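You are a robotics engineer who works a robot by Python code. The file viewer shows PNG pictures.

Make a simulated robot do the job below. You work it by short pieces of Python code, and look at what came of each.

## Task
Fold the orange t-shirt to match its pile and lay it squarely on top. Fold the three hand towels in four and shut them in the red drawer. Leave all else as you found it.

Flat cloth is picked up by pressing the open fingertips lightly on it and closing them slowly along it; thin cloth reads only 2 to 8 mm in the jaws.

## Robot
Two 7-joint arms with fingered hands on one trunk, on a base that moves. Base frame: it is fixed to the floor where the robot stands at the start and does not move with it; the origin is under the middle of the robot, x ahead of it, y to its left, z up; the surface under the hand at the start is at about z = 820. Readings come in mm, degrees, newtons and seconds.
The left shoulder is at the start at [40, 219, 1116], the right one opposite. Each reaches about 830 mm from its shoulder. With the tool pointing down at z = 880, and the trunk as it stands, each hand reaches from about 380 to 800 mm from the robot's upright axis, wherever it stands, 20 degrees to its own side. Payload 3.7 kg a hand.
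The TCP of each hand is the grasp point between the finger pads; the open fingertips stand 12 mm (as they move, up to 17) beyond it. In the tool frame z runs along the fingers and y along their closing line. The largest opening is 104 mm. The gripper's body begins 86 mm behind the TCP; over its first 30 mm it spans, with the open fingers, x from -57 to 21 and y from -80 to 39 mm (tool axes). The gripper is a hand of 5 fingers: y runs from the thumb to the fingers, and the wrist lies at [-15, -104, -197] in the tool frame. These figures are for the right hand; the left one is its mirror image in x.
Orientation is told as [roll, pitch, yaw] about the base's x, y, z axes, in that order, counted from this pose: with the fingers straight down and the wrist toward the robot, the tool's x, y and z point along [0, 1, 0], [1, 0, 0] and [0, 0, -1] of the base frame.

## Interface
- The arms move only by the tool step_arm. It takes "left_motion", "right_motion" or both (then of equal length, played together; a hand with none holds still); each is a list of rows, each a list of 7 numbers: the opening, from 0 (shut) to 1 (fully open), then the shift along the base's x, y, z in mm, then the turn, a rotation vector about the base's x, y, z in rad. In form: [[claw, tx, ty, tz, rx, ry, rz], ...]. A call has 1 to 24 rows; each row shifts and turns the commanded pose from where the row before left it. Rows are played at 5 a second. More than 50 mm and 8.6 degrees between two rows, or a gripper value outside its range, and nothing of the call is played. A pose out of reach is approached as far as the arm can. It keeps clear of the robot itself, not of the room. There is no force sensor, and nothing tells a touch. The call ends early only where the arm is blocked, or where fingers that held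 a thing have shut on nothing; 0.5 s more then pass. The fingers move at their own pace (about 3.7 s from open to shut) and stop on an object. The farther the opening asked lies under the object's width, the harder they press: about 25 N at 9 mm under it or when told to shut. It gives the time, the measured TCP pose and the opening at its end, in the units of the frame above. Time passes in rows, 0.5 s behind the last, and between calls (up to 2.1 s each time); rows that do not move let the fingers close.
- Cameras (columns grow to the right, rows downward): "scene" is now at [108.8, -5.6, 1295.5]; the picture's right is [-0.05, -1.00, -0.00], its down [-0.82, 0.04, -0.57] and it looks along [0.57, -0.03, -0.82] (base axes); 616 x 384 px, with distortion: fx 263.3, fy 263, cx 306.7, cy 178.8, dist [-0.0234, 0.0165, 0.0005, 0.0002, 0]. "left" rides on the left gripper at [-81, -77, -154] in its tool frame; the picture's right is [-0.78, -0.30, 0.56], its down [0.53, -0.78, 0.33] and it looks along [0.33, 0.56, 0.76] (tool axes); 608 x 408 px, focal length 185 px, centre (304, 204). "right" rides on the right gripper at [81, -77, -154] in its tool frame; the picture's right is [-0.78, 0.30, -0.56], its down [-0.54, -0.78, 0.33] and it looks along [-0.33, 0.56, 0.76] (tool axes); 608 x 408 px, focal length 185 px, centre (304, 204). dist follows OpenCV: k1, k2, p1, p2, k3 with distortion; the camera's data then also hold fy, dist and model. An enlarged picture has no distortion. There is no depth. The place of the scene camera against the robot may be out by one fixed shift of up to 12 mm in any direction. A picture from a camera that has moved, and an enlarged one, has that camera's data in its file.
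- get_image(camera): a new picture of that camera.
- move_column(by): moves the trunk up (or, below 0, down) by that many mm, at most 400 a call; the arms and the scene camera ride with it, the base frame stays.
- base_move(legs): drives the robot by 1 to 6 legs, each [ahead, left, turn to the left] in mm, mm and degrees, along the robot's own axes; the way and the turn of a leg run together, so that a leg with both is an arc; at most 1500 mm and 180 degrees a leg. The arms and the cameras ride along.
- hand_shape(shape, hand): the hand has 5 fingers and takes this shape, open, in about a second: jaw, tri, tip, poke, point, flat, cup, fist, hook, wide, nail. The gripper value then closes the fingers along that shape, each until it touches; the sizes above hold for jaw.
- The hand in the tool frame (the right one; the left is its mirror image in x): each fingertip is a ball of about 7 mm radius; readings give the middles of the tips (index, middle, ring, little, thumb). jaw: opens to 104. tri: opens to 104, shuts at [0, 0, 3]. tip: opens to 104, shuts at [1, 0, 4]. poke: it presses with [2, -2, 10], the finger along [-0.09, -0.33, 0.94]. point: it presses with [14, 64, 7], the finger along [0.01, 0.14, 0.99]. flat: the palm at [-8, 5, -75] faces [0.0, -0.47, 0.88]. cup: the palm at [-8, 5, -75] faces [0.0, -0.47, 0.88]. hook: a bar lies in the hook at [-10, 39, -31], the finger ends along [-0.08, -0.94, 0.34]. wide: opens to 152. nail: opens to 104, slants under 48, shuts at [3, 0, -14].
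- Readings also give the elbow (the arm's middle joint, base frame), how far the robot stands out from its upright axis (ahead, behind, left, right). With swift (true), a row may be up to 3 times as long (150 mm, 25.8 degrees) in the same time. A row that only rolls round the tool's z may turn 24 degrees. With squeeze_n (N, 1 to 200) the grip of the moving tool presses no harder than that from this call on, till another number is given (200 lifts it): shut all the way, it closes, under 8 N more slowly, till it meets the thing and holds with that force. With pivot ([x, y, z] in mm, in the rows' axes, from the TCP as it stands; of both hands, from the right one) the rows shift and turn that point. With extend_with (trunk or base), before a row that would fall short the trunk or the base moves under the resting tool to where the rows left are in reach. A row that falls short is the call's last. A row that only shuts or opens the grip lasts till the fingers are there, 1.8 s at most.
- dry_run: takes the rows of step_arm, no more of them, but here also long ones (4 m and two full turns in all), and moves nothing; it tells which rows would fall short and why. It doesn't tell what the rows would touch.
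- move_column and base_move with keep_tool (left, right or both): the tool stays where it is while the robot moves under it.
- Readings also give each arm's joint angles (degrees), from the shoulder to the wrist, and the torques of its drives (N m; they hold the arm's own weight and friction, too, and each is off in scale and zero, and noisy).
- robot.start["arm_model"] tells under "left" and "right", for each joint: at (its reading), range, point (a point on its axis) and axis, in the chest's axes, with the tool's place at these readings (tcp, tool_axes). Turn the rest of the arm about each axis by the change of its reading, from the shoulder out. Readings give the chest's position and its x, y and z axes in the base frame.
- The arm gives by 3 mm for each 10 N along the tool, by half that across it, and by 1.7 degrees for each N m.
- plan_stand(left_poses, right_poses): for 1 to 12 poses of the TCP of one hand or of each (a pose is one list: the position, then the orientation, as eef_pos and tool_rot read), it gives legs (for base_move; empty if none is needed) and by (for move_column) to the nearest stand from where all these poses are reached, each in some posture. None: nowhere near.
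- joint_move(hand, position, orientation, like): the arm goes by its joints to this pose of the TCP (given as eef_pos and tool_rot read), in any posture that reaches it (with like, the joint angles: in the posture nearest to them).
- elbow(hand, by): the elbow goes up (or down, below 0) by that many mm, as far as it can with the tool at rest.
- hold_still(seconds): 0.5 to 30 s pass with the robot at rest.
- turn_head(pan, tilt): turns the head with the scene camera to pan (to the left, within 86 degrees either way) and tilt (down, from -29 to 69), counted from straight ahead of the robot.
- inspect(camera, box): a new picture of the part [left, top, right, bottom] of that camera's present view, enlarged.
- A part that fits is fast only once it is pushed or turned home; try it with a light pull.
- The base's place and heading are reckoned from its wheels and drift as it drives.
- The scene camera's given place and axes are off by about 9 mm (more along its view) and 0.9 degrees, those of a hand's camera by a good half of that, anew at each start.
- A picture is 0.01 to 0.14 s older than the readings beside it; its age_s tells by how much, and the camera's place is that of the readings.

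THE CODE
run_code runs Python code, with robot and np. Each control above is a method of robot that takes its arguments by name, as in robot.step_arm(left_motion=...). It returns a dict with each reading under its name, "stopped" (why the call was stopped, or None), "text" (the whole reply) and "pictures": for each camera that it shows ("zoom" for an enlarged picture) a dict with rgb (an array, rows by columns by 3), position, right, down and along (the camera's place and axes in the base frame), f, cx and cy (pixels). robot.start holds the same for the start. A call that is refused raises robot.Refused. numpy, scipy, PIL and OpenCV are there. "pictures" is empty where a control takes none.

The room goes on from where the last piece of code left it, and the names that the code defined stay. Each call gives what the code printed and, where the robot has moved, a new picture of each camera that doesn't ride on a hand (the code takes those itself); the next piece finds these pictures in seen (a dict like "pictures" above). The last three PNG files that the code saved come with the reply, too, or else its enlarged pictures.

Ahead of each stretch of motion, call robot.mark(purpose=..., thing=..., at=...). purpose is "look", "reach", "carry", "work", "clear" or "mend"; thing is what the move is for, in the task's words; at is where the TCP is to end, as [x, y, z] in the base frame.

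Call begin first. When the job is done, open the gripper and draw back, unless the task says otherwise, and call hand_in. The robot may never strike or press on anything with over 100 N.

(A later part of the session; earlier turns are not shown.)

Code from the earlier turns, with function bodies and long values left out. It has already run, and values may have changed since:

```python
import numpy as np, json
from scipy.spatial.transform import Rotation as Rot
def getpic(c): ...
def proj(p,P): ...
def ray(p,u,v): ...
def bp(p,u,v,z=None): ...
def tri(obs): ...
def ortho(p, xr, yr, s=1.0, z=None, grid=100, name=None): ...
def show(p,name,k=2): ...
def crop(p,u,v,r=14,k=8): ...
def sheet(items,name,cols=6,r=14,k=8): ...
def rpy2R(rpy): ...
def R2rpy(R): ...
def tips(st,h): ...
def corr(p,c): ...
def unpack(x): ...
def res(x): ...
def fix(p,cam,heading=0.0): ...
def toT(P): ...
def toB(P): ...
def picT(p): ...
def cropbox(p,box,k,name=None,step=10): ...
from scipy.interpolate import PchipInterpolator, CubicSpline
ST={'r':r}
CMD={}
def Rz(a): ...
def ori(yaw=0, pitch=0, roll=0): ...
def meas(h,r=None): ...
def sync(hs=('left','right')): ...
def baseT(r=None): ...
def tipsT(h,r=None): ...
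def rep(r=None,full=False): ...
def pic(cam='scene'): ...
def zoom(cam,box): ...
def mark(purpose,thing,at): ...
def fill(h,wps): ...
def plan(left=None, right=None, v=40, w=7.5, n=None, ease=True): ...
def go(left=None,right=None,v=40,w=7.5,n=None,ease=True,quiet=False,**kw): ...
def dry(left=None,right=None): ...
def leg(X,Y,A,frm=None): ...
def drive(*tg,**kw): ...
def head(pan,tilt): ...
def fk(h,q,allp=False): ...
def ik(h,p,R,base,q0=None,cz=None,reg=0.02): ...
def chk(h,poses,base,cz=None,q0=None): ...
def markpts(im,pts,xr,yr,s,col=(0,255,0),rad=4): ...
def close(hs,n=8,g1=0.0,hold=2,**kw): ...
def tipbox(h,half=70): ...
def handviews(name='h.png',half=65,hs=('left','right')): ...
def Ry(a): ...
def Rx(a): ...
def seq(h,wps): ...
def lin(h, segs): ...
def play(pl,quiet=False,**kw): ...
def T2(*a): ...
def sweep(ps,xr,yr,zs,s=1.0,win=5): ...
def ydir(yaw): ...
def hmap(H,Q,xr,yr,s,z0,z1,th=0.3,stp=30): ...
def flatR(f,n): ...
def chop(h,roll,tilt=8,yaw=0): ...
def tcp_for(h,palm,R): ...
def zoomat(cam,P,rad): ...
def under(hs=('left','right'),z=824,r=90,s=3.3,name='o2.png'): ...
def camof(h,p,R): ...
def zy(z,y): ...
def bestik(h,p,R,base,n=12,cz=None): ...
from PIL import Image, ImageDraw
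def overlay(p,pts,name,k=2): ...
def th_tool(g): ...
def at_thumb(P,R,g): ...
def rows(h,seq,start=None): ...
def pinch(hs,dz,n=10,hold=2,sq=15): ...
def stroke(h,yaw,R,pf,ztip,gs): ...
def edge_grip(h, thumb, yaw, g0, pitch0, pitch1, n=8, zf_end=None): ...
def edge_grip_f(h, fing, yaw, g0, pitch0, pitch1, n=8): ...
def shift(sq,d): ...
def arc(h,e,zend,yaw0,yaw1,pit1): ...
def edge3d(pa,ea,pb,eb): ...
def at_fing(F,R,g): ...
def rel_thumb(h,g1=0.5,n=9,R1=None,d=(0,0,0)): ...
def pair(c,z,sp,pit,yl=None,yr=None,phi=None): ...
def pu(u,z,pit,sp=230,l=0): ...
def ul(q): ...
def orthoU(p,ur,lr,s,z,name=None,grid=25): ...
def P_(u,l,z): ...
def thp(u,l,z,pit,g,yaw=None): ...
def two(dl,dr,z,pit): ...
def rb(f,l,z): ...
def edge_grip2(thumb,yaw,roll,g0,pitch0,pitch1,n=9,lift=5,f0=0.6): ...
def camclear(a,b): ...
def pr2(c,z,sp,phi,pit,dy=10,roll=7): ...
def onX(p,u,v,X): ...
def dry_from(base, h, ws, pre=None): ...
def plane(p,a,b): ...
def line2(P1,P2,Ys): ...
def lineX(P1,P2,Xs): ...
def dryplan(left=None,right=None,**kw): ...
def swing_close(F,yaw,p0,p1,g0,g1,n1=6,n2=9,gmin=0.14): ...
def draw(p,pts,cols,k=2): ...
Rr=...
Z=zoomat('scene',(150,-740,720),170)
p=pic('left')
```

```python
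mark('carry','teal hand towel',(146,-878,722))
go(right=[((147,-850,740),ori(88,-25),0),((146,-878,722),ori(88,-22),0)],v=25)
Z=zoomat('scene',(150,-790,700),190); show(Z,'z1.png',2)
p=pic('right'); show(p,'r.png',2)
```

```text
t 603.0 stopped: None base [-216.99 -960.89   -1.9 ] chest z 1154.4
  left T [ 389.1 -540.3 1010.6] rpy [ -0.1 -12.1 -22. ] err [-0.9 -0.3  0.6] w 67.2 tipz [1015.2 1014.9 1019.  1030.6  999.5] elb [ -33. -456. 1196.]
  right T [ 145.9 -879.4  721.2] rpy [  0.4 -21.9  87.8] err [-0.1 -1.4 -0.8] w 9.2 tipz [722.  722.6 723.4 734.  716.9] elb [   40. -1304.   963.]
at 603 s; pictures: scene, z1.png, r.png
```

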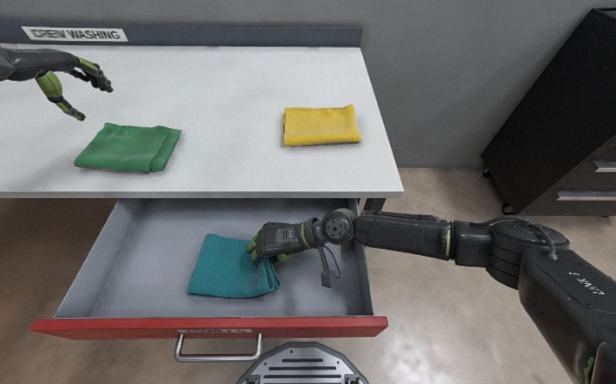

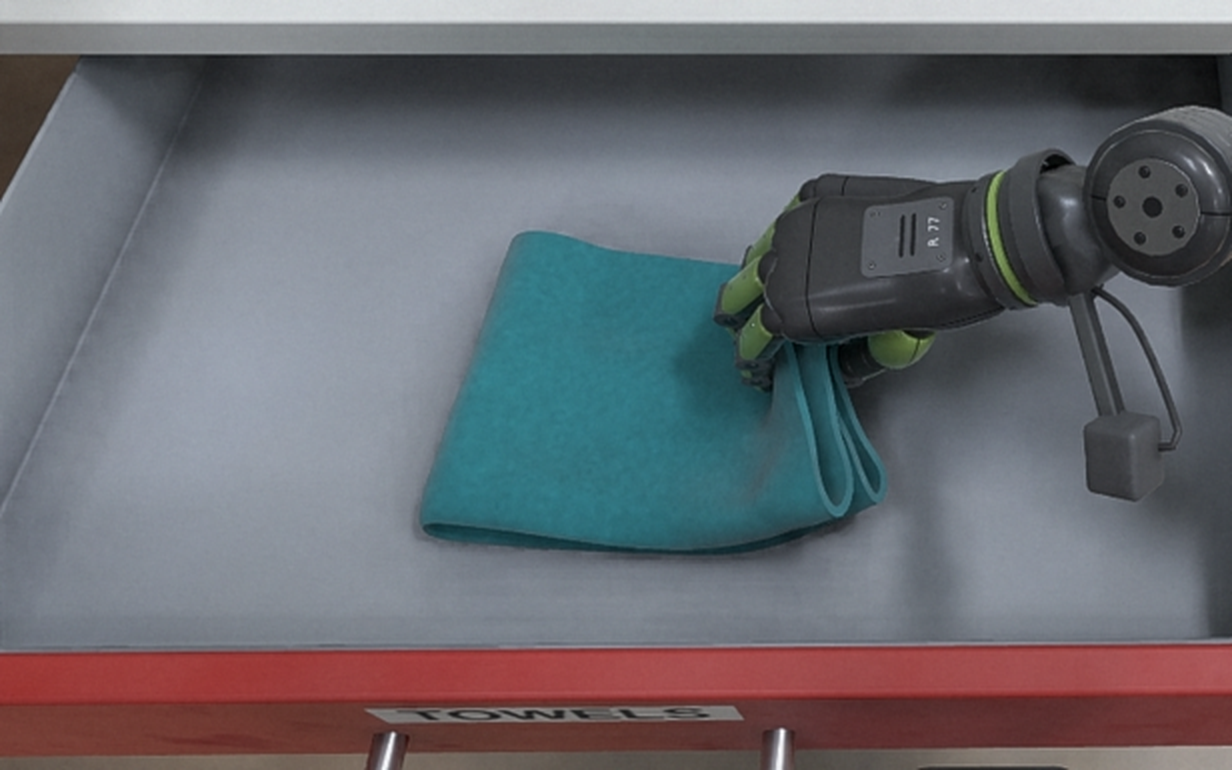

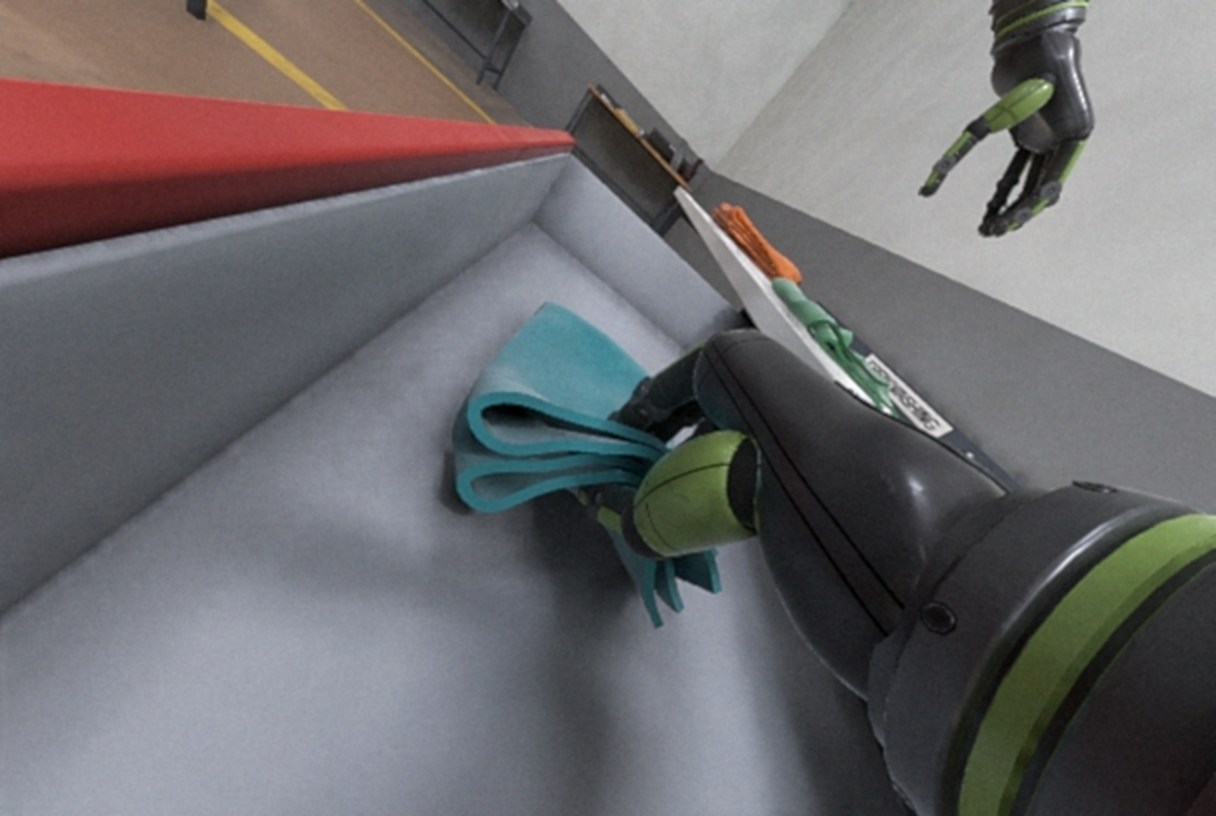

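```python
p=pic('scene')
Z=zoomat('scene',(150,-790,700),330)
ortho(Z,(-20,320),(-1150,-470),1.8,z=698,grid=50,name='o.png')
print(tipsT('right'))
```

```text
[[ 140.66 -865.4   722.04]
 [ 157.57 -868.11  722.6 ]
 [ 173.99 -873.79  723.35]
 [ 188.21 -878.09  734.02]
 [ 142.87 -886.37  716.86]]
at 603 s; pictures: o.png
```

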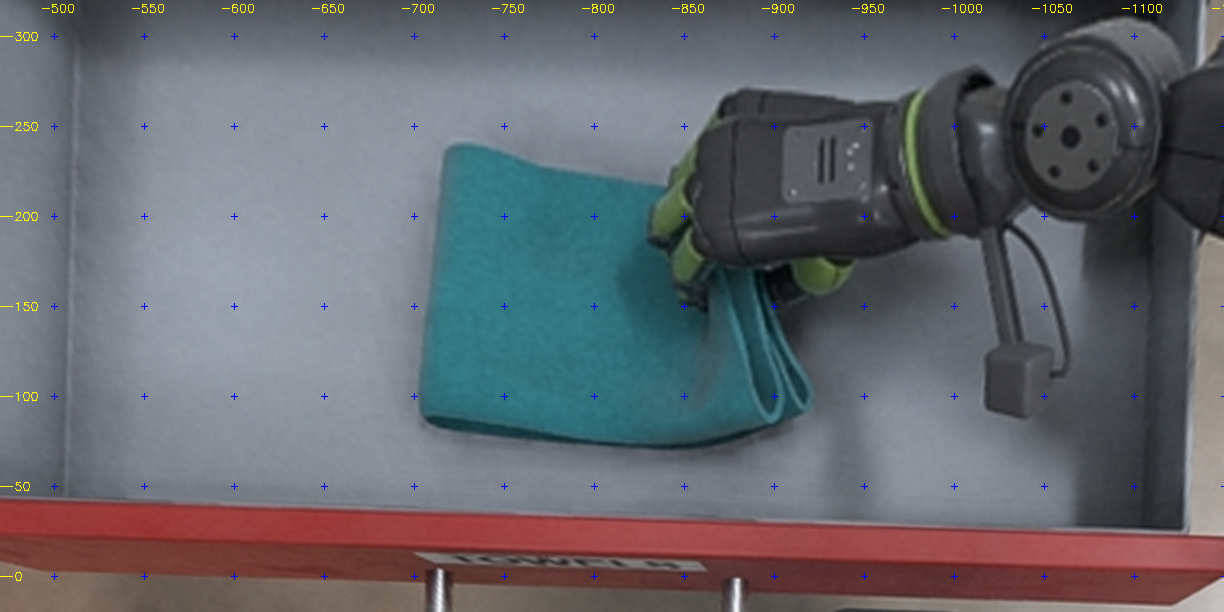

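```python
F0=CMD['right'][0]+CMD['right'][1]@np.array([0,12,4.])
out=[]
n=9
for f_ in np.linspace(0,1,n+1)[1:]:
    g=0.09+(0.48-0.09)*f_; R=ori(88,-22+6*f_)
    F=F0+np.array([0,-14*f_**2,-2*f_])
    out.append((at_fing(F,R,g),R,g))
for p_,R_,g_ in out[::2]:
    print(np.round(p_),round(g_,2),np.round(p_+R_@th_tool(g_)))
mark('clear','teal hand towel',out[-1][0])
play({'right':out})
Z=zoomat('scene',(150,-830,700),190); show(Z,'z1.png',2)
p=pic('right'); show(p,'r.png',2)
```

```text
[ 146. -881.  721.] 0.13 [ 145. -894.  712.]
[ 146. -887.  719.] 0.22 [ 145. -904.  709.]
[ 146. -894.  718.] 0.31 [ 145. -915.  707.]
[ 145. -902.  717.] 0.39 [ 145. -928.  705.]
[ 145. -912.  716.] 0.48 [ 144. -943.  703.]
t 605.7 stopped: None base [-216.99 -960.89   -1.9 ] chest z 1154.4
  left T [ 389.  -540.6 1010.8] rpy [ -0.1 -12.1 -22. ] err [-1.  -0.6  0.8] w 67.2 tipz [1015.4 1015.1 1019.2 1030.8  999.7] elb [ -33. -456. 1196.]
  right T [ 145.  -912.6  715.3] rpy [  0.2 -16.3  87.8] err [-0.3 -0.4 -0.2] w 48.5 tipz [720.2 720.5 724.8 736.4 704.2] elb [   46. -1321.   983.]
at 606 s; pictures: scene, z1.png, r.png
```

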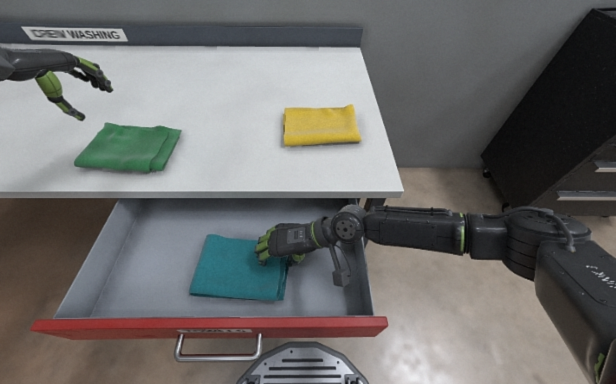

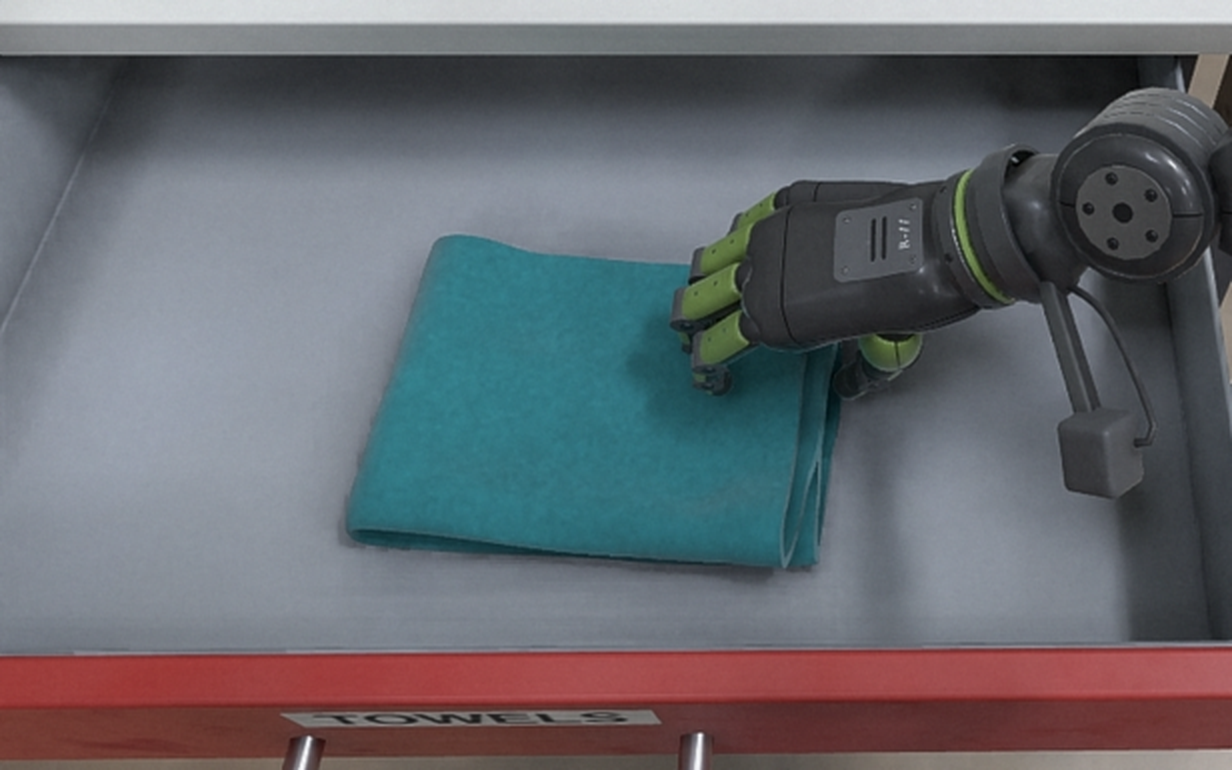

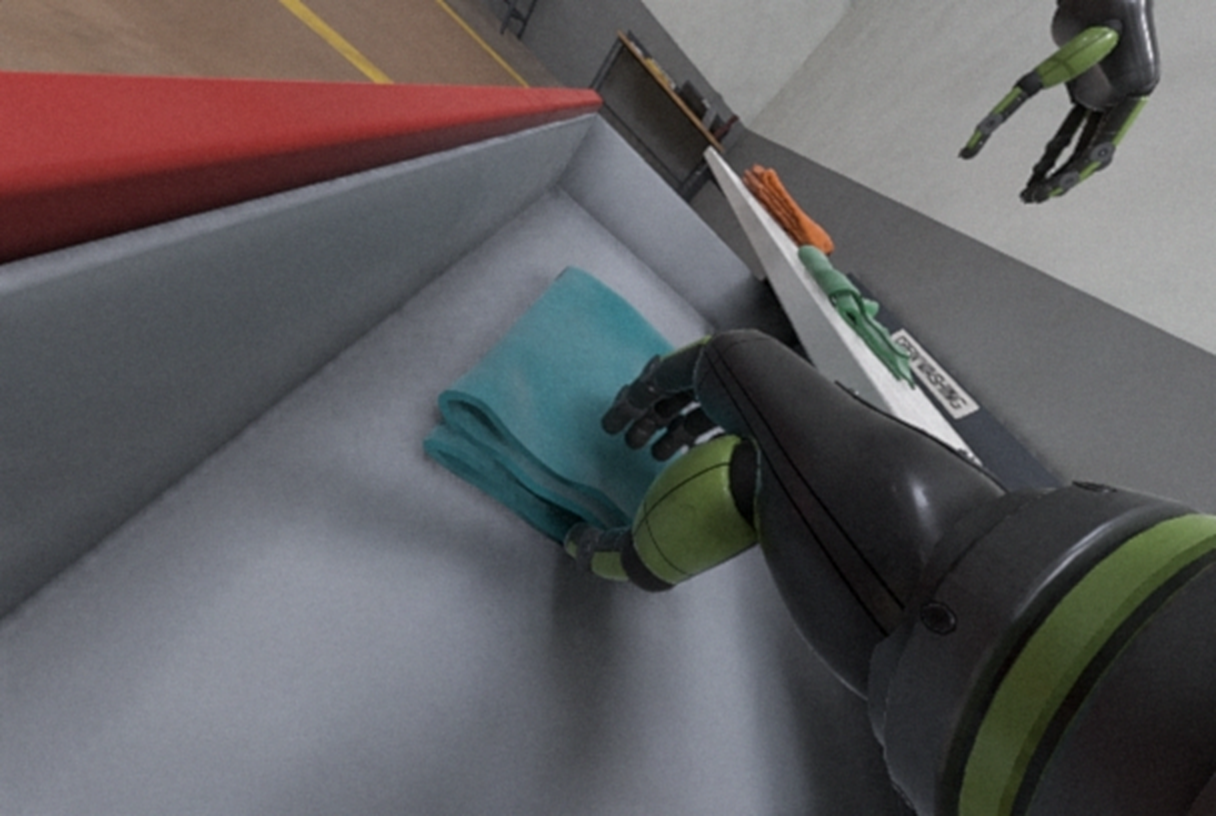

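```python
Z=zoomat('scene',(440,-510,830),190); show(Z,'z1.png',2)
a=ortho(Z,(260,620),(-700,-320),2.0,z=832,grid=50)
Z=zoomat('scene',(500,-1040,830),190); show(Z,'z2.png',2)
b=ortho(Z,(260,620),(-1260,-880),2.0,z=832,grid=50)
Image.fromarray(np.hstack([a,b])).save('o.png')
```

```text
at 606 s; pictures: z1.png, z2.png, o.png
```

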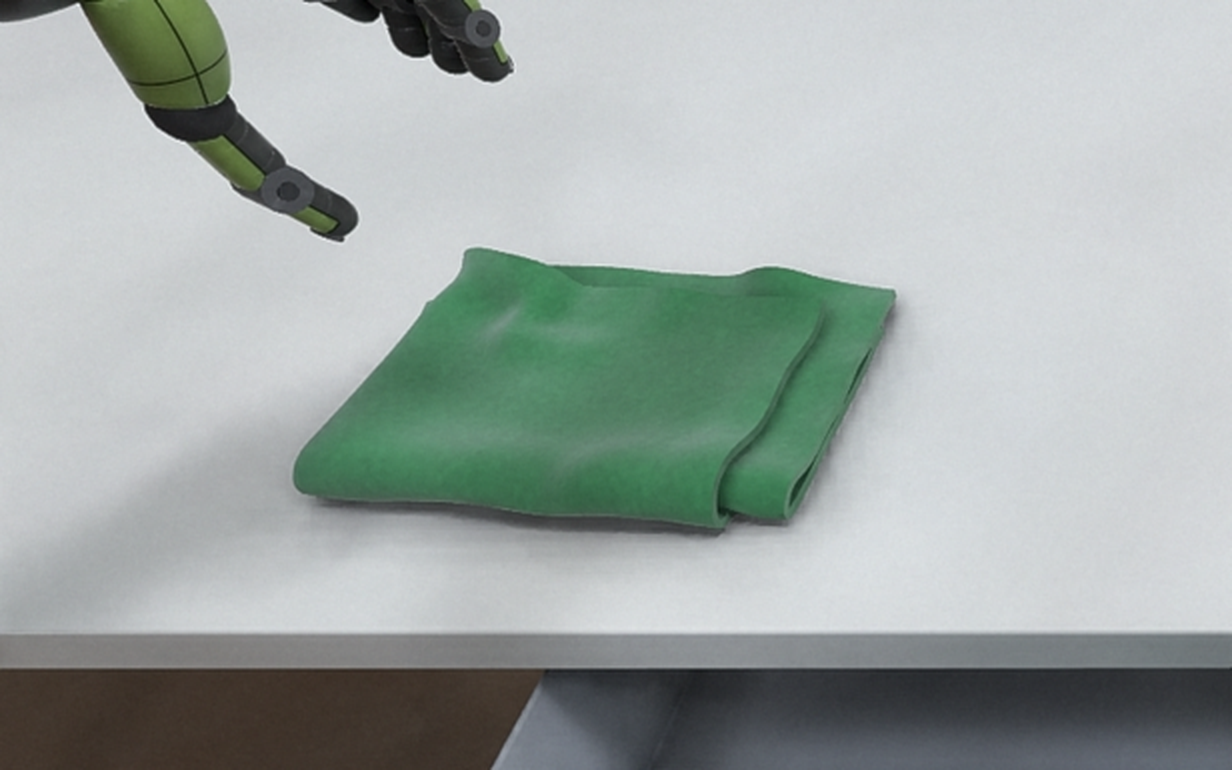

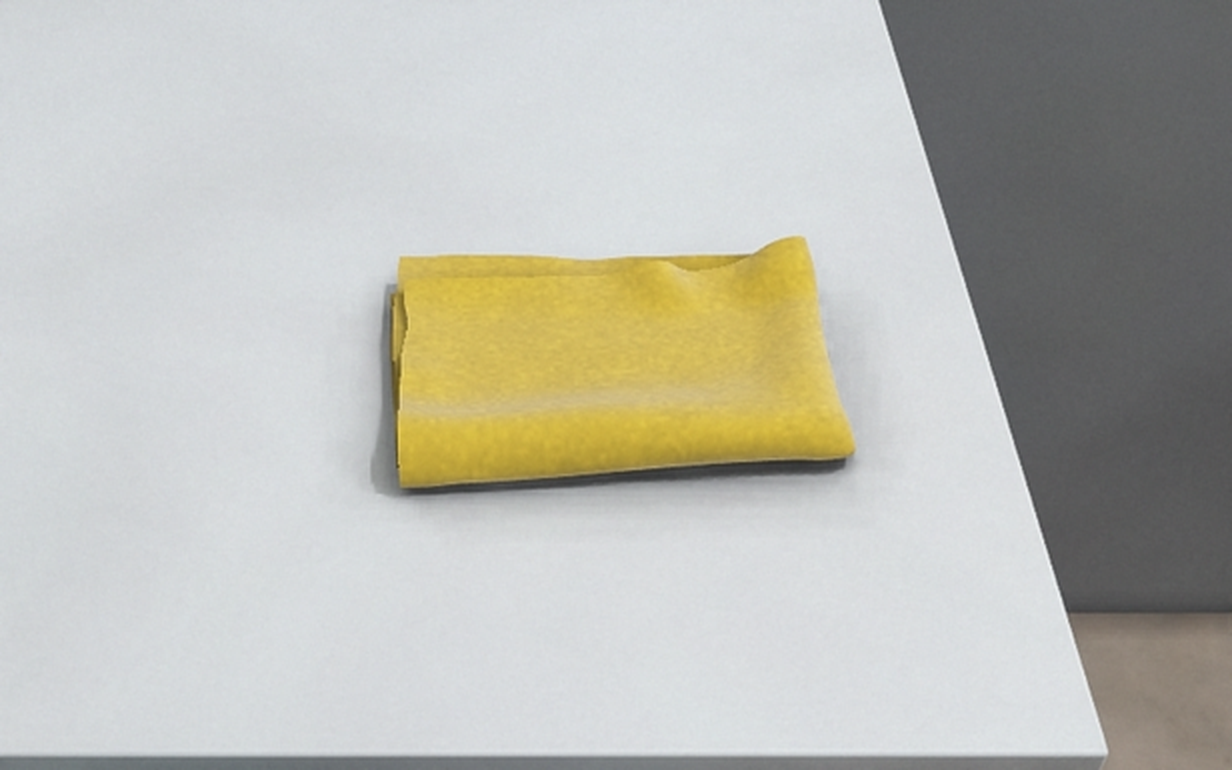

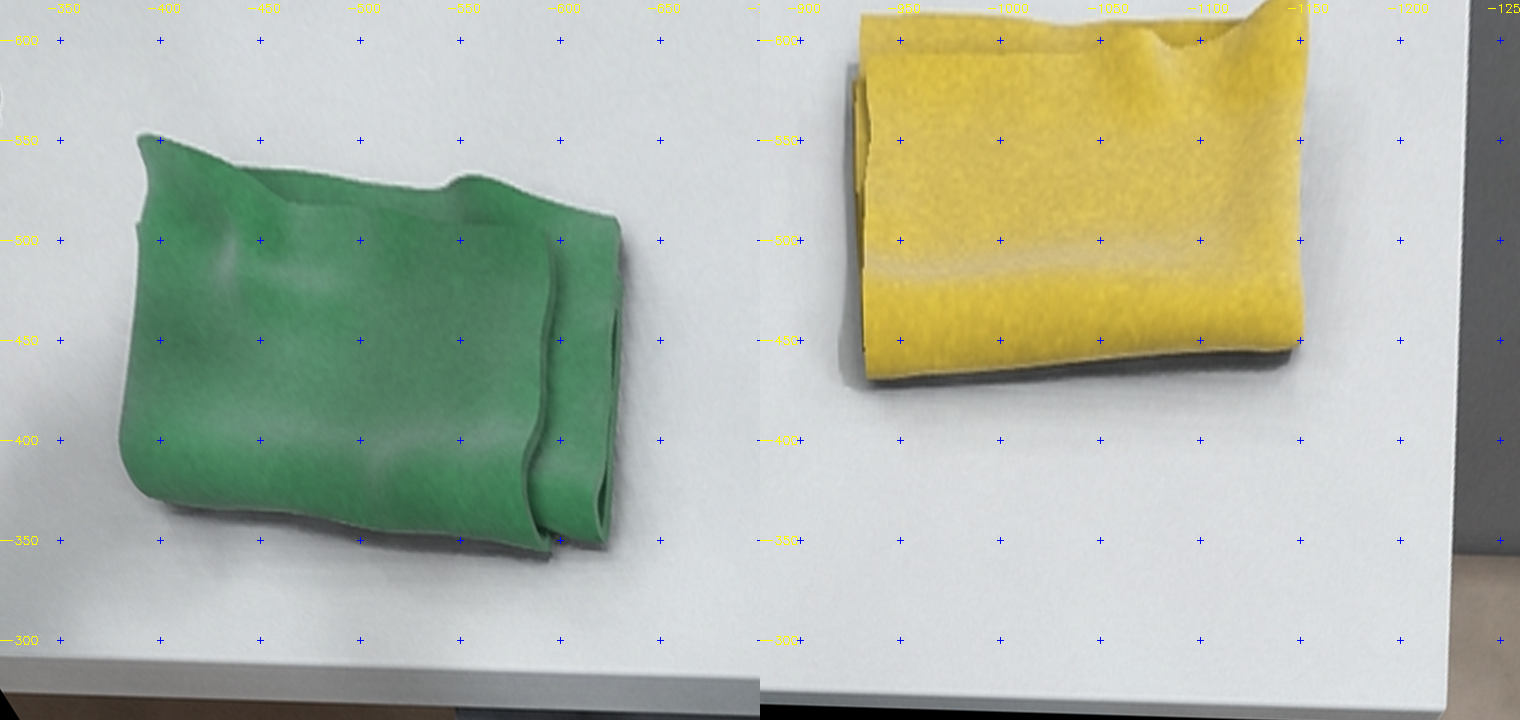

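```python
def slide_path(c0,c1,y0,y1,z,g,pit=-1,n=16,pw=2.2):
    out=[]
    for f_ in np.linspace(0,1,n+1)[1:]:
        s=f_*f_*(3-2*f_)*0.5+0.5*f_
        fr=min(1,s/0.9); fr=np.sin(fr*np.pi/2)*0.4+0.6*fr
        X=c0[0]+(c1[0]-c0[0])*s**pw; Y=c0[1]+(c1[1]-c0[1])*s
        out.append((np.array([X,Y,z]),ori(y0+(y1-y0)*fr,pit),g))
    return out
for y0 in (-95,-80,-65):
    print('L',y0)
    ok=dryplan(left=[((430,-500,900),ori(y0,-3),0.9),((442,-492,842),ori(y0,-1),0.9),((425,-560,842),ori(y0+55,-1),0.9),((363,-605,842),ori(y0+93,-1),0.9)])
for y0 in (94,80,65):
    print('R',y0)
    ok=dryplan(right=[((160,-935,800),ori(88,-14),0.55),((260,-975,885),ori((88+y0)/2,-10),0.7),((480,-1035,895),ori(y0,-3),0.9),((525,-1042,839),ori(y0,-1),0.9),((470,-1030,839),ori(y0-55,-1),0.9),((350,-1022,839),ori(y0-96,-1),0.9)])
```

```text
L -95
25 rows: left hand would fall short: row 3, 4, 5, 6, 7, 8, 9 (row 3: the arm is stretched; short by 6.0 mm and 4.0 degrees; another posture of the arm reaches the last pose; with extend_with the robot looks for a place from which the rows are in reach)
L -80
23 rows: left hand would fall short: row 6, 7, 8, 9, 10 (row 6: the arm is stretched; short by 20.0 mm and 7.0 degrees; another posture of the arm reaches the last pose; with extend_with the robot looks for a place from which the rows are in reach)
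L -65
21 rows: left hand would fall short: row 5, 6, 7, 8 (row 5: the arm is stretched; short by 14.0 mm and 4.0 degrees; another posture of the arm reaches the last pose; with extend_with the robot looks for a place from which the rows are in reach)
R 94
28 rows: right hand would fall short: row 6, 7, 8, 9, 10 (row 6: the arm is stretched; short by 67.0 mm and 2.0 degrees; another posture of the arm reaches the last pose; with extend_with the robot looks for a place from which the rows are in reach)
R 80
28 rows: right hand would fall short: row 6, 7, 8, 9, 10 (row 6: the arm is stretched; short by 40.0 mm and 1.0 degrees; another posture of the arm reaches the last pose; with extend_with the robot looks for a place from which the rows are in reach)
R 65
28 rows: right hand would fall short: row 6, 7, 8, 9 (row 6: the arm is stretched; short by 10.0 mm and 1.0 degrees; another posture of the arm reaches the last pose; with extend_with the robot looks for a place from which the rows are in reach)
at 606 s; pictures: scene
```

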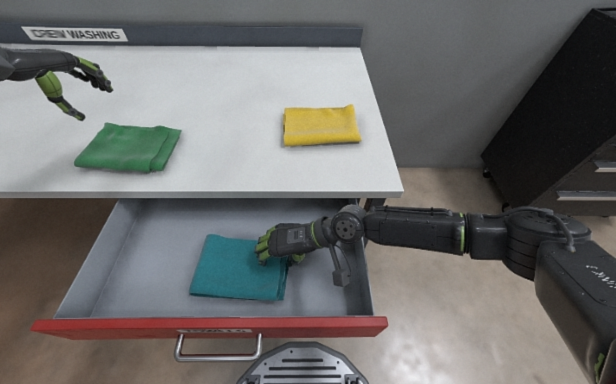

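```python
for y0 in (-58,-50,-40):
    print('L',y0)
    ok=dryplan(left=[((432,-505,900),ori(y0,-3),0.9),((450,-495,842),ori(y0,-1),0.9),((425,-560,842),ori(y0+55,-1),0.9),((363,-605,842),ori(y0+93,-1),0.9),((340,-605,865),ori(y0+60,-2),0.7),((275,-605,850),ori(-2,-6),0.55),((262,-605,815),ori(-2,-46),0.6)])
for y0 in (58,50,40):
    print('R',y0)
    ok=dryplan(right=[((160,-935,800),ori(84,-14),0.55),((260,-975,885),ori((88+y0)/2,-10),0.7),((480,-1035,890),ori(y0,-3),0.9),((530,-1042,839),ori(y0,-1),0.9),((470,-1030,839),ori(y0-55,-1),0.9),((350,-1022,839),ori(y0-96,-1),0.9),((320,-1022,865),ori(y0-70,-2),0.7),((262,-1022,850),ori(-2,-6),0.55),((250,-1022,815),ori(-2,-46),0.6)])
print(ST['r']['chest position'], ST['r']['trunk travel left (down, up)'])
```

```text
L -58
32 rows: left hand would fall short: row 3, 4, 5 (row 3: the arm is stretched; short by 55.0 mm and 9.0 degrees; another posture of the arm reaches the last pose; with extend_with the robot looks for a place from which the rows are in reach)
L -50
31 rows: left hand would fall short: row 2, 3, 4 (row 2: the arm is stretched; short by 7.0 mm and 2.0 degrees; another posture of the arm reaches the last pose; with extend_with the robot looks for a place from which the rows are in reach)
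L -40
31 rows: left hand would fall short: row 2, 3 (row 2: the arm is stretched; short by 12.0 mm and 2.0 degrees; another posture of the arm reaches the last pose; with extend_with the robot looks for a place from which the rows are in reach)
R 58
38 rows: right hand would fall short: row 6, 7, 8, 9 (row 6: the arm is stretched; short by 5.0 mm and 0.0 degrees; another posture of the arm reaches the last pose; with extend_with the robot looks for a place from which the rows are in reach)
R 50
39 rows: right hand would fall short: row 7, 8, 9 (row 7: the arm is stretched; short by 61.0 mm and 2.0 degrees; another posture of the arm reaches the last pose; with extend_with the robot looks for a place from which the rows are in reach)
R 40
40 rows: right hand would fall short: row 7, 8, 9 (row 7: the arm is stretched; short by 44.0 mm and 1.0 degrees; another posture of the arm reaches the last pose; with extend_with the robot looks for a place from which the rows are in reach)
[74.6, -978.1, 1154.4] [-392.0, 80.0]
at 606 s; pictures: scene
```

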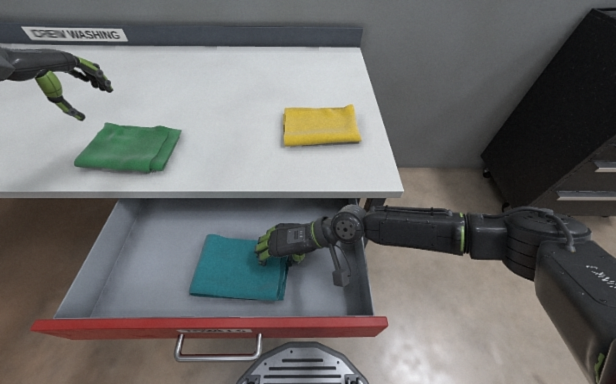

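```python
r=ST['r']
print({k:v for k,v in r.items() if k in ('robot x, y, heading','stands out','chest position','chest axes')})
am=robot.start['arm_model']
print(am['left'].keys() if hasattr(am['left'],'keys') else type(am['left']))
print(am['left'])
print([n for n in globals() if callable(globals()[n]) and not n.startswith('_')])
```

```text
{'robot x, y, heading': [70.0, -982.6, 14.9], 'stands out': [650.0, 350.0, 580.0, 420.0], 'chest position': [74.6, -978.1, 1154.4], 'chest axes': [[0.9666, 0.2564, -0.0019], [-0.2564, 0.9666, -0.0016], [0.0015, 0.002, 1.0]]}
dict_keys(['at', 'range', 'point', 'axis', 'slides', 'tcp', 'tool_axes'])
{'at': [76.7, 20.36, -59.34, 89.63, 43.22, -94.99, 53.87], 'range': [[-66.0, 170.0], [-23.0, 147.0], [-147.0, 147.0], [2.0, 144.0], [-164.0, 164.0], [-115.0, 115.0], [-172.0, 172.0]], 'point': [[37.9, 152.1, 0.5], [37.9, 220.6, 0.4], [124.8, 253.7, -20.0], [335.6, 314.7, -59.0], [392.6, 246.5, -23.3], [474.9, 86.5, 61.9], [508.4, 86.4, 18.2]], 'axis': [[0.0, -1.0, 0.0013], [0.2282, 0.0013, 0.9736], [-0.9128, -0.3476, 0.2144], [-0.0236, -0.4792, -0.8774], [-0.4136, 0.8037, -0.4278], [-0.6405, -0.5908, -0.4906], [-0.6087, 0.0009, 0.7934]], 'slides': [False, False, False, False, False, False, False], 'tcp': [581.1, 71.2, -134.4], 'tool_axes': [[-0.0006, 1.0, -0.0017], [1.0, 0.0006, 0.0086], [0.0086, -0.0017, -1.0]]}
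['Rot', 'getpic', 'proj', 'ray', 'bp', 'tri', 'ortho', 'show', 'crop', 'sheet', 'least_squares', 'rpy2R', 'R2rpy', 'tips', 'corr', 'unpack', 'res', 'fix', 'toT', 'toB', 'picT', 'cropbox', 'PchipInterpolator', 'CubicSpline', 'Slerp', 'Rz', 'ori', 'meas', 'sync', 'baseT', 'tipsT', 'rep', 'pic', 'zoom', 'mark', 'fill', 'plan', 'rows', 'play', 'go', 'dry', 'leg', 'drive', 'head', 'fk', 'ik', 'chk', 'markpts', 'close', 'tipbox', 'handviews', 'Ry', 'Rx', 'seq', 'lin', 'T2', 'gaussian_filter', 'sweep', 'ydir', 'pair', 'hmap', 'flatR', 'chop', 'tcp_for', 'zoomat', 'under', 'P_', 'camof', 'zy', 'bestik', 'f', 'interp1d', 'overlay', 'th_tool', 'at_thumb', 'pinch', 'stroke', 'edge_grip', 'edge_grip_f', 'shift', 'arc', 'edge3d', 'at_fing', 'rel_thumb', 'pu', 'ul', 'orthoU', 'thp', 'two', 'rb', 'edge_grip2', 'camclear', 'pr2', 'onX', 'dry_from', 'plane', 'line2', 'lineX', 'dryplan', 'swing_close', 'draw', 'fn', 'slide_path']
at 606 s; pictures: none, as the robot has not moved
```

```python
def tips_tool(h,g):
    s=1 if h=='right' else -1
    y=8+52*g
    return np.array([[6*s,y-1.5,3.7],[-11*s,y-1.5,4.0],[-28*s,y-0.5,0],[-42*s,y,-13],[0,-y-0.3,2.3]])
def press_pose(h,c,yaw,roll,g,ztip):
    # thumb and the lowest finger both at ztip; c = middle between thumb and index on the table plane
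    T_=tips_tool(h,g); best=None
    for pit in np.arange(-6,6.01,0.1):
        R=ori(yaw,pit,roll); W=T_@R.T; d=abs(W[:4,2].min()-W[4,2])
        if best is None or d<best[0]: best=(d,pit,R,W)
    d,pit,R,W=best; m=(W[0]+W[4])/2
    return (np.array([c[0]-m[0],c[1]-m[1],ztip-W[4,2]]),R,g)
b=baseT()
for h,c,ys,sg in (('left',(447,-495),(-95,-75,-55),-1),('right',(527,-1042),(94,75,55),1)):
    for y in ys:
        for ro in (0,10,20,30):
            P,R,g=press_pose(h,c,y,sg*ro,0.9,838)
            q,e,pts=ik(h,P,R,b)
            print(h,y,ro,P.round(0),'err %.1f'%e,q.round(0),'wrist',pts[5].round(0))
```

```text
left -95 0 [ 450. -496.  841.] err 80.1 [  81.   34. -108.    8.  143.  -78. -124.] wrist [ 358. -452. 1057.]
left -95 10 [ 450. -496.  842.] err 99.7 [  81.   33. -107.    8.  139.  -81. -119.] wrist [ 363. -461. 1064.]
left -95 20 [ 451. -496.  844.] err 121.3 [  82.   32. -112.    8.  142.  -84. -114.] wrist [ 367. -467. 1069.]
left -95 30 [ 451. -496.  846.] err 143.4 [  83.   31. -117.    8.  145.  -86. -111.] wrist [ 370. -471. 1072.]
left -75 0 [ 450. -495.  841.] err 61.4 [  79.   35. -101.    8.  143.  -72. -108.] wrist [ 349. -440. 1048.]
left -75 10 [ 451. -495.  842.] err 82.6 [  80.   35. -102.    8.  143.  -75. -103.] wrist [ 351. -441. 1053.]
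left -75 20 [ 451. -495.  844.] err 104.7 [  81.   35. -114.    8.  154.  -77.  -99.] wrist [ 350. -439. 1056.]
left -75 30 [ 451. -495.  846.] err 127.1 [  81.   35. -115.    8.  156.  -80.  -95.] wrist [ 348. -436. 1057.]
left -55 0 [ 450. -494.  841.] err 39.9 [ 78.  36. -94.   8. 139. -66. -92.] wrist [ 344. -434. 1041.]
left -55 10 [ 450. -494.  842.] err 60.9 [  78.   36. -105.    8.  151.  -68.  -88.] wrist [ 341. -429. 1043.]
left -55 20 [ 451. -493.  844.] err 81.9 [  78.   37. -103.    8.  152.  -71.  -84.] wrist [ 336. -421. 1042.]
left -55 30 [ 451. -493.  846.] err 102.8 [  78.   38. -106.    8.  157.  -74.  -80.] wrist [ 330. -413. 1038.]
right 94 0 [  530. -1041.   841.] err 84.1 [ 78.  -2. -79.   8. 115. -59. -97.] wrist [  413. -1144.  1042.]
right 94 10 [  530. -1041.   842.] err 104.8 [ 79.  -1. -78.   8. 115. -62. -92.] wrist [  414. -1148.  1046.]
right 94 20 [  531. -1041.   844.] err 125.8 [ 79.  -1. -76.   8. 115. -66. -87.] wrist [  415. -1156.  1048.]
right 94 30 [  531. -1041.   846.] err 146.9 [ 79.   0. -75.   8. 117. -69. -83.] wrist [  415. -1165.  1048.]
right 75 0 [  530. -1042.   841.] err 63.5 [ 77.  -2. -72.   8. 108. -53. -81.] wrist [  412. -1144.  1036.]
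right 75 10 [  531. -1042.   842.] err 82.6 [ 78.  -1. -77.   8. 116. -56. -77.] wrist [  413. -1155.  1037.]
right 75 20 [  531. -1042.   844.] err 101.4 [ 78.   1. -81.   8. 124. -59. -74.] wrist [  413. -1168.  1035.]
right 75 30 [  531. -1042.   846.] err 120.1 [ 77.   2. -71.   8. 119. -62. -70.] wrist [  412. -1182.  1031.]
right 55 0 [  530. -1043.   841.] err 42.5 [ 77.  -3. -77.   8. 107. -46. -61.] wrist [  411. -1135.  1032.]
right 55 10 [  530. -1043.   842.] err 58.2 [ 77.  -1. -71.   8. 108. -49. -60.] wrist [  411. -1153.  1030.]
right 55 20 [  531. -1044.   844.] err 73.2 [ 76.   1. -67.   8. 111. -52. -59.] wrist [  411. -1172.  1024.]
right 55 30 [  531. -1044.   846.] err 88.4 [ 75.   2. -68.   8. 119. -55. -57.] wrist [  409. -1189.  1016.]
at 606 s; pictures: none, as the robot has not moved
```

```python
def turn_path(h,c0,c1,y0,y1,ro0,ro1,g,ztip,n=18,pw=1.8):
    out=[]
    for f_ in np.linspace(0,1,n+1):
        s=f_*f_*(3-2*f_)*0.6+0.4*f_
        fr=min(1,s/0.92); fr=np.sin(fr*np.pi/2)*0.45+0.55*fr
        X=c0[0]+(c1[0]-c0[0])*s**pw; Y=c0[1]+(c1[1]-c0[1])*s
        out.append(press_pose(h,(X,Y),y0+(y1-y0)*fr,ro0+(ro1-ro0)*min(1,s*1.3),g,ztip))
    return out
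for h,c0,c1,opts_ in (('left',(455,-495),(365,-605),((-35,58,12),(-35,58,18),(-45,48,22),(-55,38,26))),('right',(535,-1042),(352,-1022),((35,-61,-12),(35,-61,-20),(45,-51,-24),(55,-41,-30)))):
    for y0,y1,ro in opts_:
        pa=turn_path(h,c0,c1,y0,y1,ro,np.sign(ro)*2,0.85,838); q=None; L=[]
        for P,R,g in pa[::3]:
            q,e,pts=ik(h,P,R,b,q); L.append((round(e),int(q[3])))
        print(h,y0,ro,L,q.round(0))
```

```text
left -35 12 [(0, 19), (0, 40), (0, 55), (0, 65), (0, 72), (0, 77), (0, 82)] [ 103.   38. -137.   82.   67.  -66.  114.]
left -35 18 [(0, 37), (0, 47), (0, 57), (0, 65), (0, 72), (0, 77), (0, 82)] [ 101.   40. -132.   82.   64.  -69.  113.]
left -45 22 [(0, 35), (0, 47), (0, 57), (0, 66), (0, 74), (0, 80), (0, 86)] [  99.   45. -127.   86.   57.  -66.  105.]
left -55 26 [(0, 31), (0, 45), (0, 57), (0, 66), (0, 75), (0, 83), (0, 88)] [ 108.   42. -143.   88.   60.  -52.  104.]
right 35 -12 [(17, 7), (13, 7), (9, 7), (2, 7), (10, 6), (0, 48), (0, 60)] [  84.   -1. -106.   61.   62.  -96.  123.]
right 35 -20 [(9, 7), (11, 7), (12, 7), (6, 7), (0, 31), (0, 48), (0, 60)] [  90.   -3. -117.   61.   74.  -89.  126.]
right 45 -24 [(5, 7), (7, 7), (6, 7), (0, 13), (18, 5), (0, 56), (0, 67)] [ 80.   4. -97.  68.  50. -97. 115.]
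right 55 -30 [(0, 16), (0, 7), (1, 7), (0, 27), (0, 50), (0, 63), (0, 73)] [  91.    4. -116.   74.   63.  -82.  116.]
at 606 s; pictures: none, as the robot has not moved
```

```python
def turn_path(h,keys,g,ztip,n=18):
    K=np.array(keys,float); f=PchipInterpolator(K[:,0],K[:,1:]); out=[]
    for f_ in np.linspace(0,1,n+1):
        s=f_*f_*(3-2*f_)*0.5+0.5*f_
        X,Y,yaw,ro=f(s); out.append(press_pose(h,(X,Y),yaw,ro,g,ztip))
    return out
KL=[(0,452,-495,-42,21),(0.3,440,-530,-15,12),(0.7,412,-580,35,3),(1,372,-603,51,2)]
KR=[(0,527,-1042,48,-28),(0.3,468,-1037,32,-15),(0.7,408,-1027,-28,-3),(1,358,-1022,-48,-2)]
pL=turn_path('left',KL,0.85,838); pR=turn_path('right',KR,0.85,835)
for h,pa in (('left',pL),('right',pR)):
    q=None; L=[]
    for P,R,g in pa[::2]:
        q,e,pts=ik(h,P,R,b,q); L.append((round(e),int(q[3])))
    print(h,L,q.round(0))
def up(w,dz,back=0): return (w[0]+[-back,0,dz],w[1],w[2])
aL=[up(pL[0],110,35),up(pL[0],55,12),up(pL[0],14)]
aR=[((158,-940,800),ori(84,-14),0.55),((270,-985,885),ori(66,-10,-12),0.7),((470,-1035,885),pR[0][1],0.85),up(pR[0],14)]
dryplan(left=aL+pL[::3]); dryplan(right=aR+pR[::3])
```

```text
left [(0, 38), (0, 43), (0, 49), (0, 56), (0, 63), (0, 69), (0, 73), (0, 76), (0, 80), (0, 82)] [ 104.   40. -138.   83.   64.  -62.  109.]
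right [(0, 24), (0, 33), (0, 42), (0, 51), (0, 58), (0, 60), (0, 61), (0, 63), (0, 65), (0, 67)] [  82.    4. -102.   67.   53.  -92.  114.]
21 rows: every row is in reach
28 rows: every row is in reach
at 606 s; pictures: scene
```

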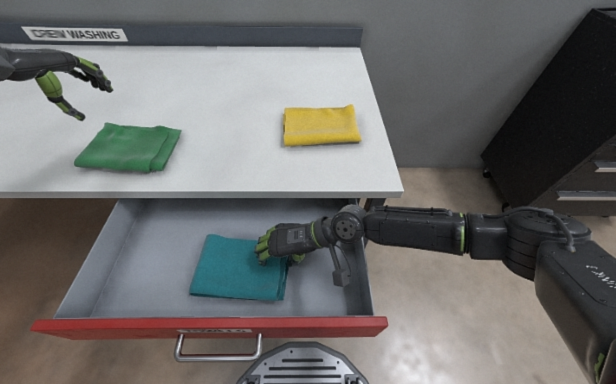

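```python
aR=[((158,-940,815),ori(84,-14),0.55),((270,-985,890),ori(66,-10,-12),0.7),((465,-1035,885),pR[0][1],0.85),up(pR[0],12)]
aL=[((400,-533,985),ori(-27,-10,5),0.7),((418,-518,945),ori(-35,-6,13),0.78),up(pL[0],50,10),up(pL[0],12)]
mark('reach','green and yellow hand towels',aR[-1][0])
go(left=aL,right=aR,v=42)
handviews(half=110)
Z=zoomat('scene',(150,-820,700),190); show(Z,'z1.png',2)
```

```text
t 609.0 stopped: None base [-216.99 -960.89   -1.9 ] chest z 1154.1
  left T [ 452.9 -494.7  854. ] rpy [ 20.9  -2.  -42. ] err [-0.8 -0.5  0.1] w 88.6 tipz [850.2 855.4 865.6 886.2 849.7] elb [  51. -512. 1125.]
  right T [  529.7 -1043.2   851. ] rpy [-27.7  -2.2  48. ] err [ 1.3 -0.9 -0. ] w 88.9 tipz [846.9 854.2 864.6 886.7 846.5] elb [  128. -1191.  1084.]
at 609 s; pictures: scene, h.png, z1.png
```

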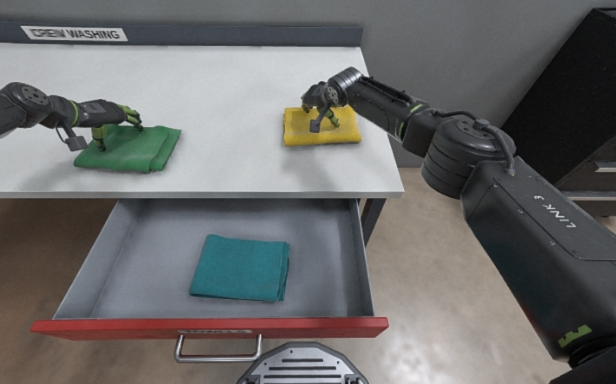

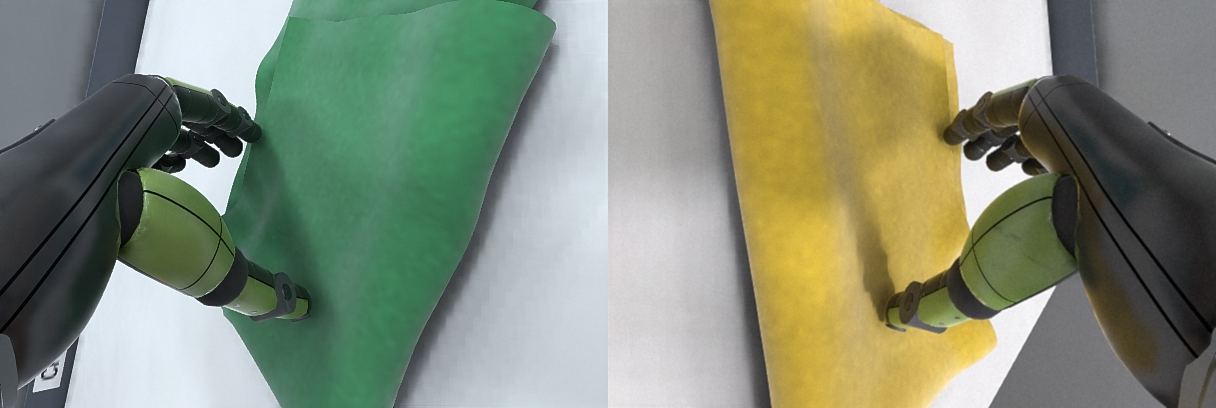

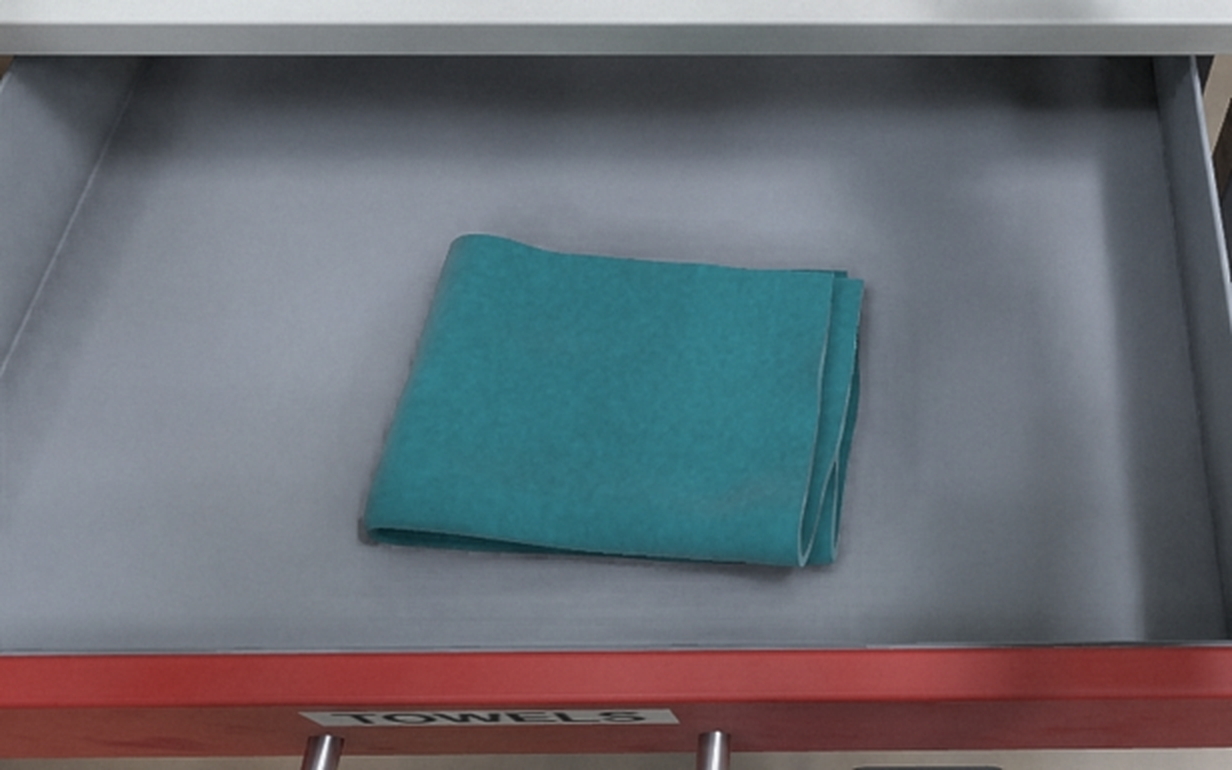

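```python
mark('work','green and yellow hand towels',pR[0][0])
play({'left':lin('left',[pL[0]+(2,)]),'right':lin('right',[pR[0]+(2,)])})
handviews(half=110)
```

```text
t 609.9 stopped: None base [-216.99 -960.89   -1.9 ] chest z 1154.2
  left T [ 453.2 -495.   843.8] rpy [ 20.9  -2.  -42. ] err [-0.6 -0.8  1.9] w 88.7 tipz [840.  845.2 855.4 876.  839.5] elb [  54. -516. 1117.]
  right T [  529.8 -1042.6   840.4] rpy [-27.9  -2.3  47.9] err [ 1.3 -0.3  1.4] w 88.9 tipz [836.4 843.8 854.2 876.3 835.9] elb [  128. -1182.  1078.]
at 610 s; pictures: scene, h.png
```

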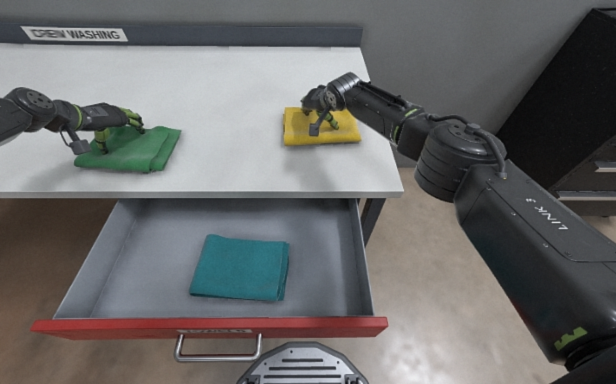

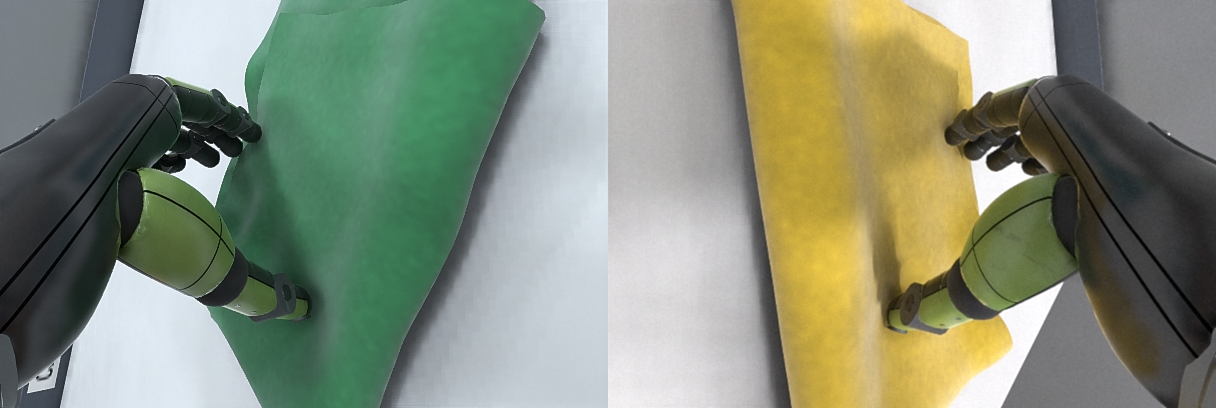

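```python
pL=turn_path('left',KL,0.85,837.3); pR=turn_path('right',KR,0.85,834)
mark('work','green and yellow hand towels',pR[10][0])
play({'left':pL[1:11],'right':pR[1:11]})
def both(name='o.png'):
    Z=zoomat('scene',(400,-560,830),210)
    a=ortho(Z,(200,600),(-770,-370),1.8,z=832,grid=50)
    Z2=zoomat('scene',(420,-1030,830),210)
    b_=ortho(Z2,(200,600),(-1230,-830),1.8,z=832,grid=50)
    Image.fromarray(np.hstack([a,b_])).save(name)
both(); handviews(half=150)
```

```text
Traceback (most recent call last):
  File "code284", line 3, in <module>
    play({'left':pL[1:11],'right':pR[1:11]})
    ~~~~^^^^^^^^^^^^^^^^^^^^^^^^^^^^^^^^^^^^
  File "code25", line 6, in play
    r=robot.step_arm(**a,**kw); ST['r']=r
Refused: row 8 steps farther than a row can; nothing moved
at 610 s; pictures: scene
```

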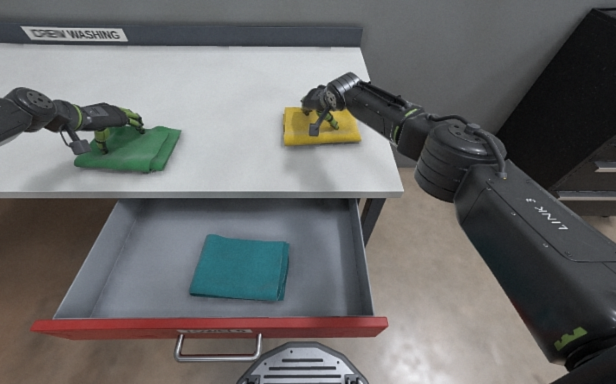

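```python
pL=turn_path('left',KL,0.85,837.3,n=30); pR=turn_path('right',KR,0.85,834,n=30)
for pa in (pL,pR): print(max(np.degrees(Rot.from_matrix(pa[i+1][1]@pa[i][1].T).magnitude()) for i in range(30)))
mark('work','green and yellow hand towels',pR[17][0])
play({'left':pL[1:18],'right':pR[1:18]})
def both(name='o.png'):
    Z=zoomat('scene',(400,-560,830),210)
    a=ortho(Z,(200,600),(-770,-370),1.8,z=832,grid=50)
    Z2=zoomat('scene',(420,-1030,830),210)
    b_=ortho(Z2,(200,600),(-1230,-830),1.8,z=832,grid=50)
    Image.fromarray(np.hstack([a,b_])).save(name)
both(); handviews(half=150)
```

```text
6.075996347951556
7.688037365564513
t 613.8 stopped: None base [-216.99 -960.89   -1.9 ] chest z 1154.2
  left T [ 421.2 -564.6  843.1] rpy [ 4.4 -1.  22.8] err [-0.6 -0.4  2.6] w 77.6 tipz [839.  840.6 846.7 859.  839.3] elb [  65. -524. 1162.]
  right T [  427.3 -1033.5   839.8] rpy [ -5.   -1.4 -12. ] err [ 1.6 -0.9  2.5] w 83.9 tipz [836.4 837.5 842.7 857.5 835.4] elb [  123. -1226.  1073.]
at 614 s; pictures: scene, o.png, h.png
```

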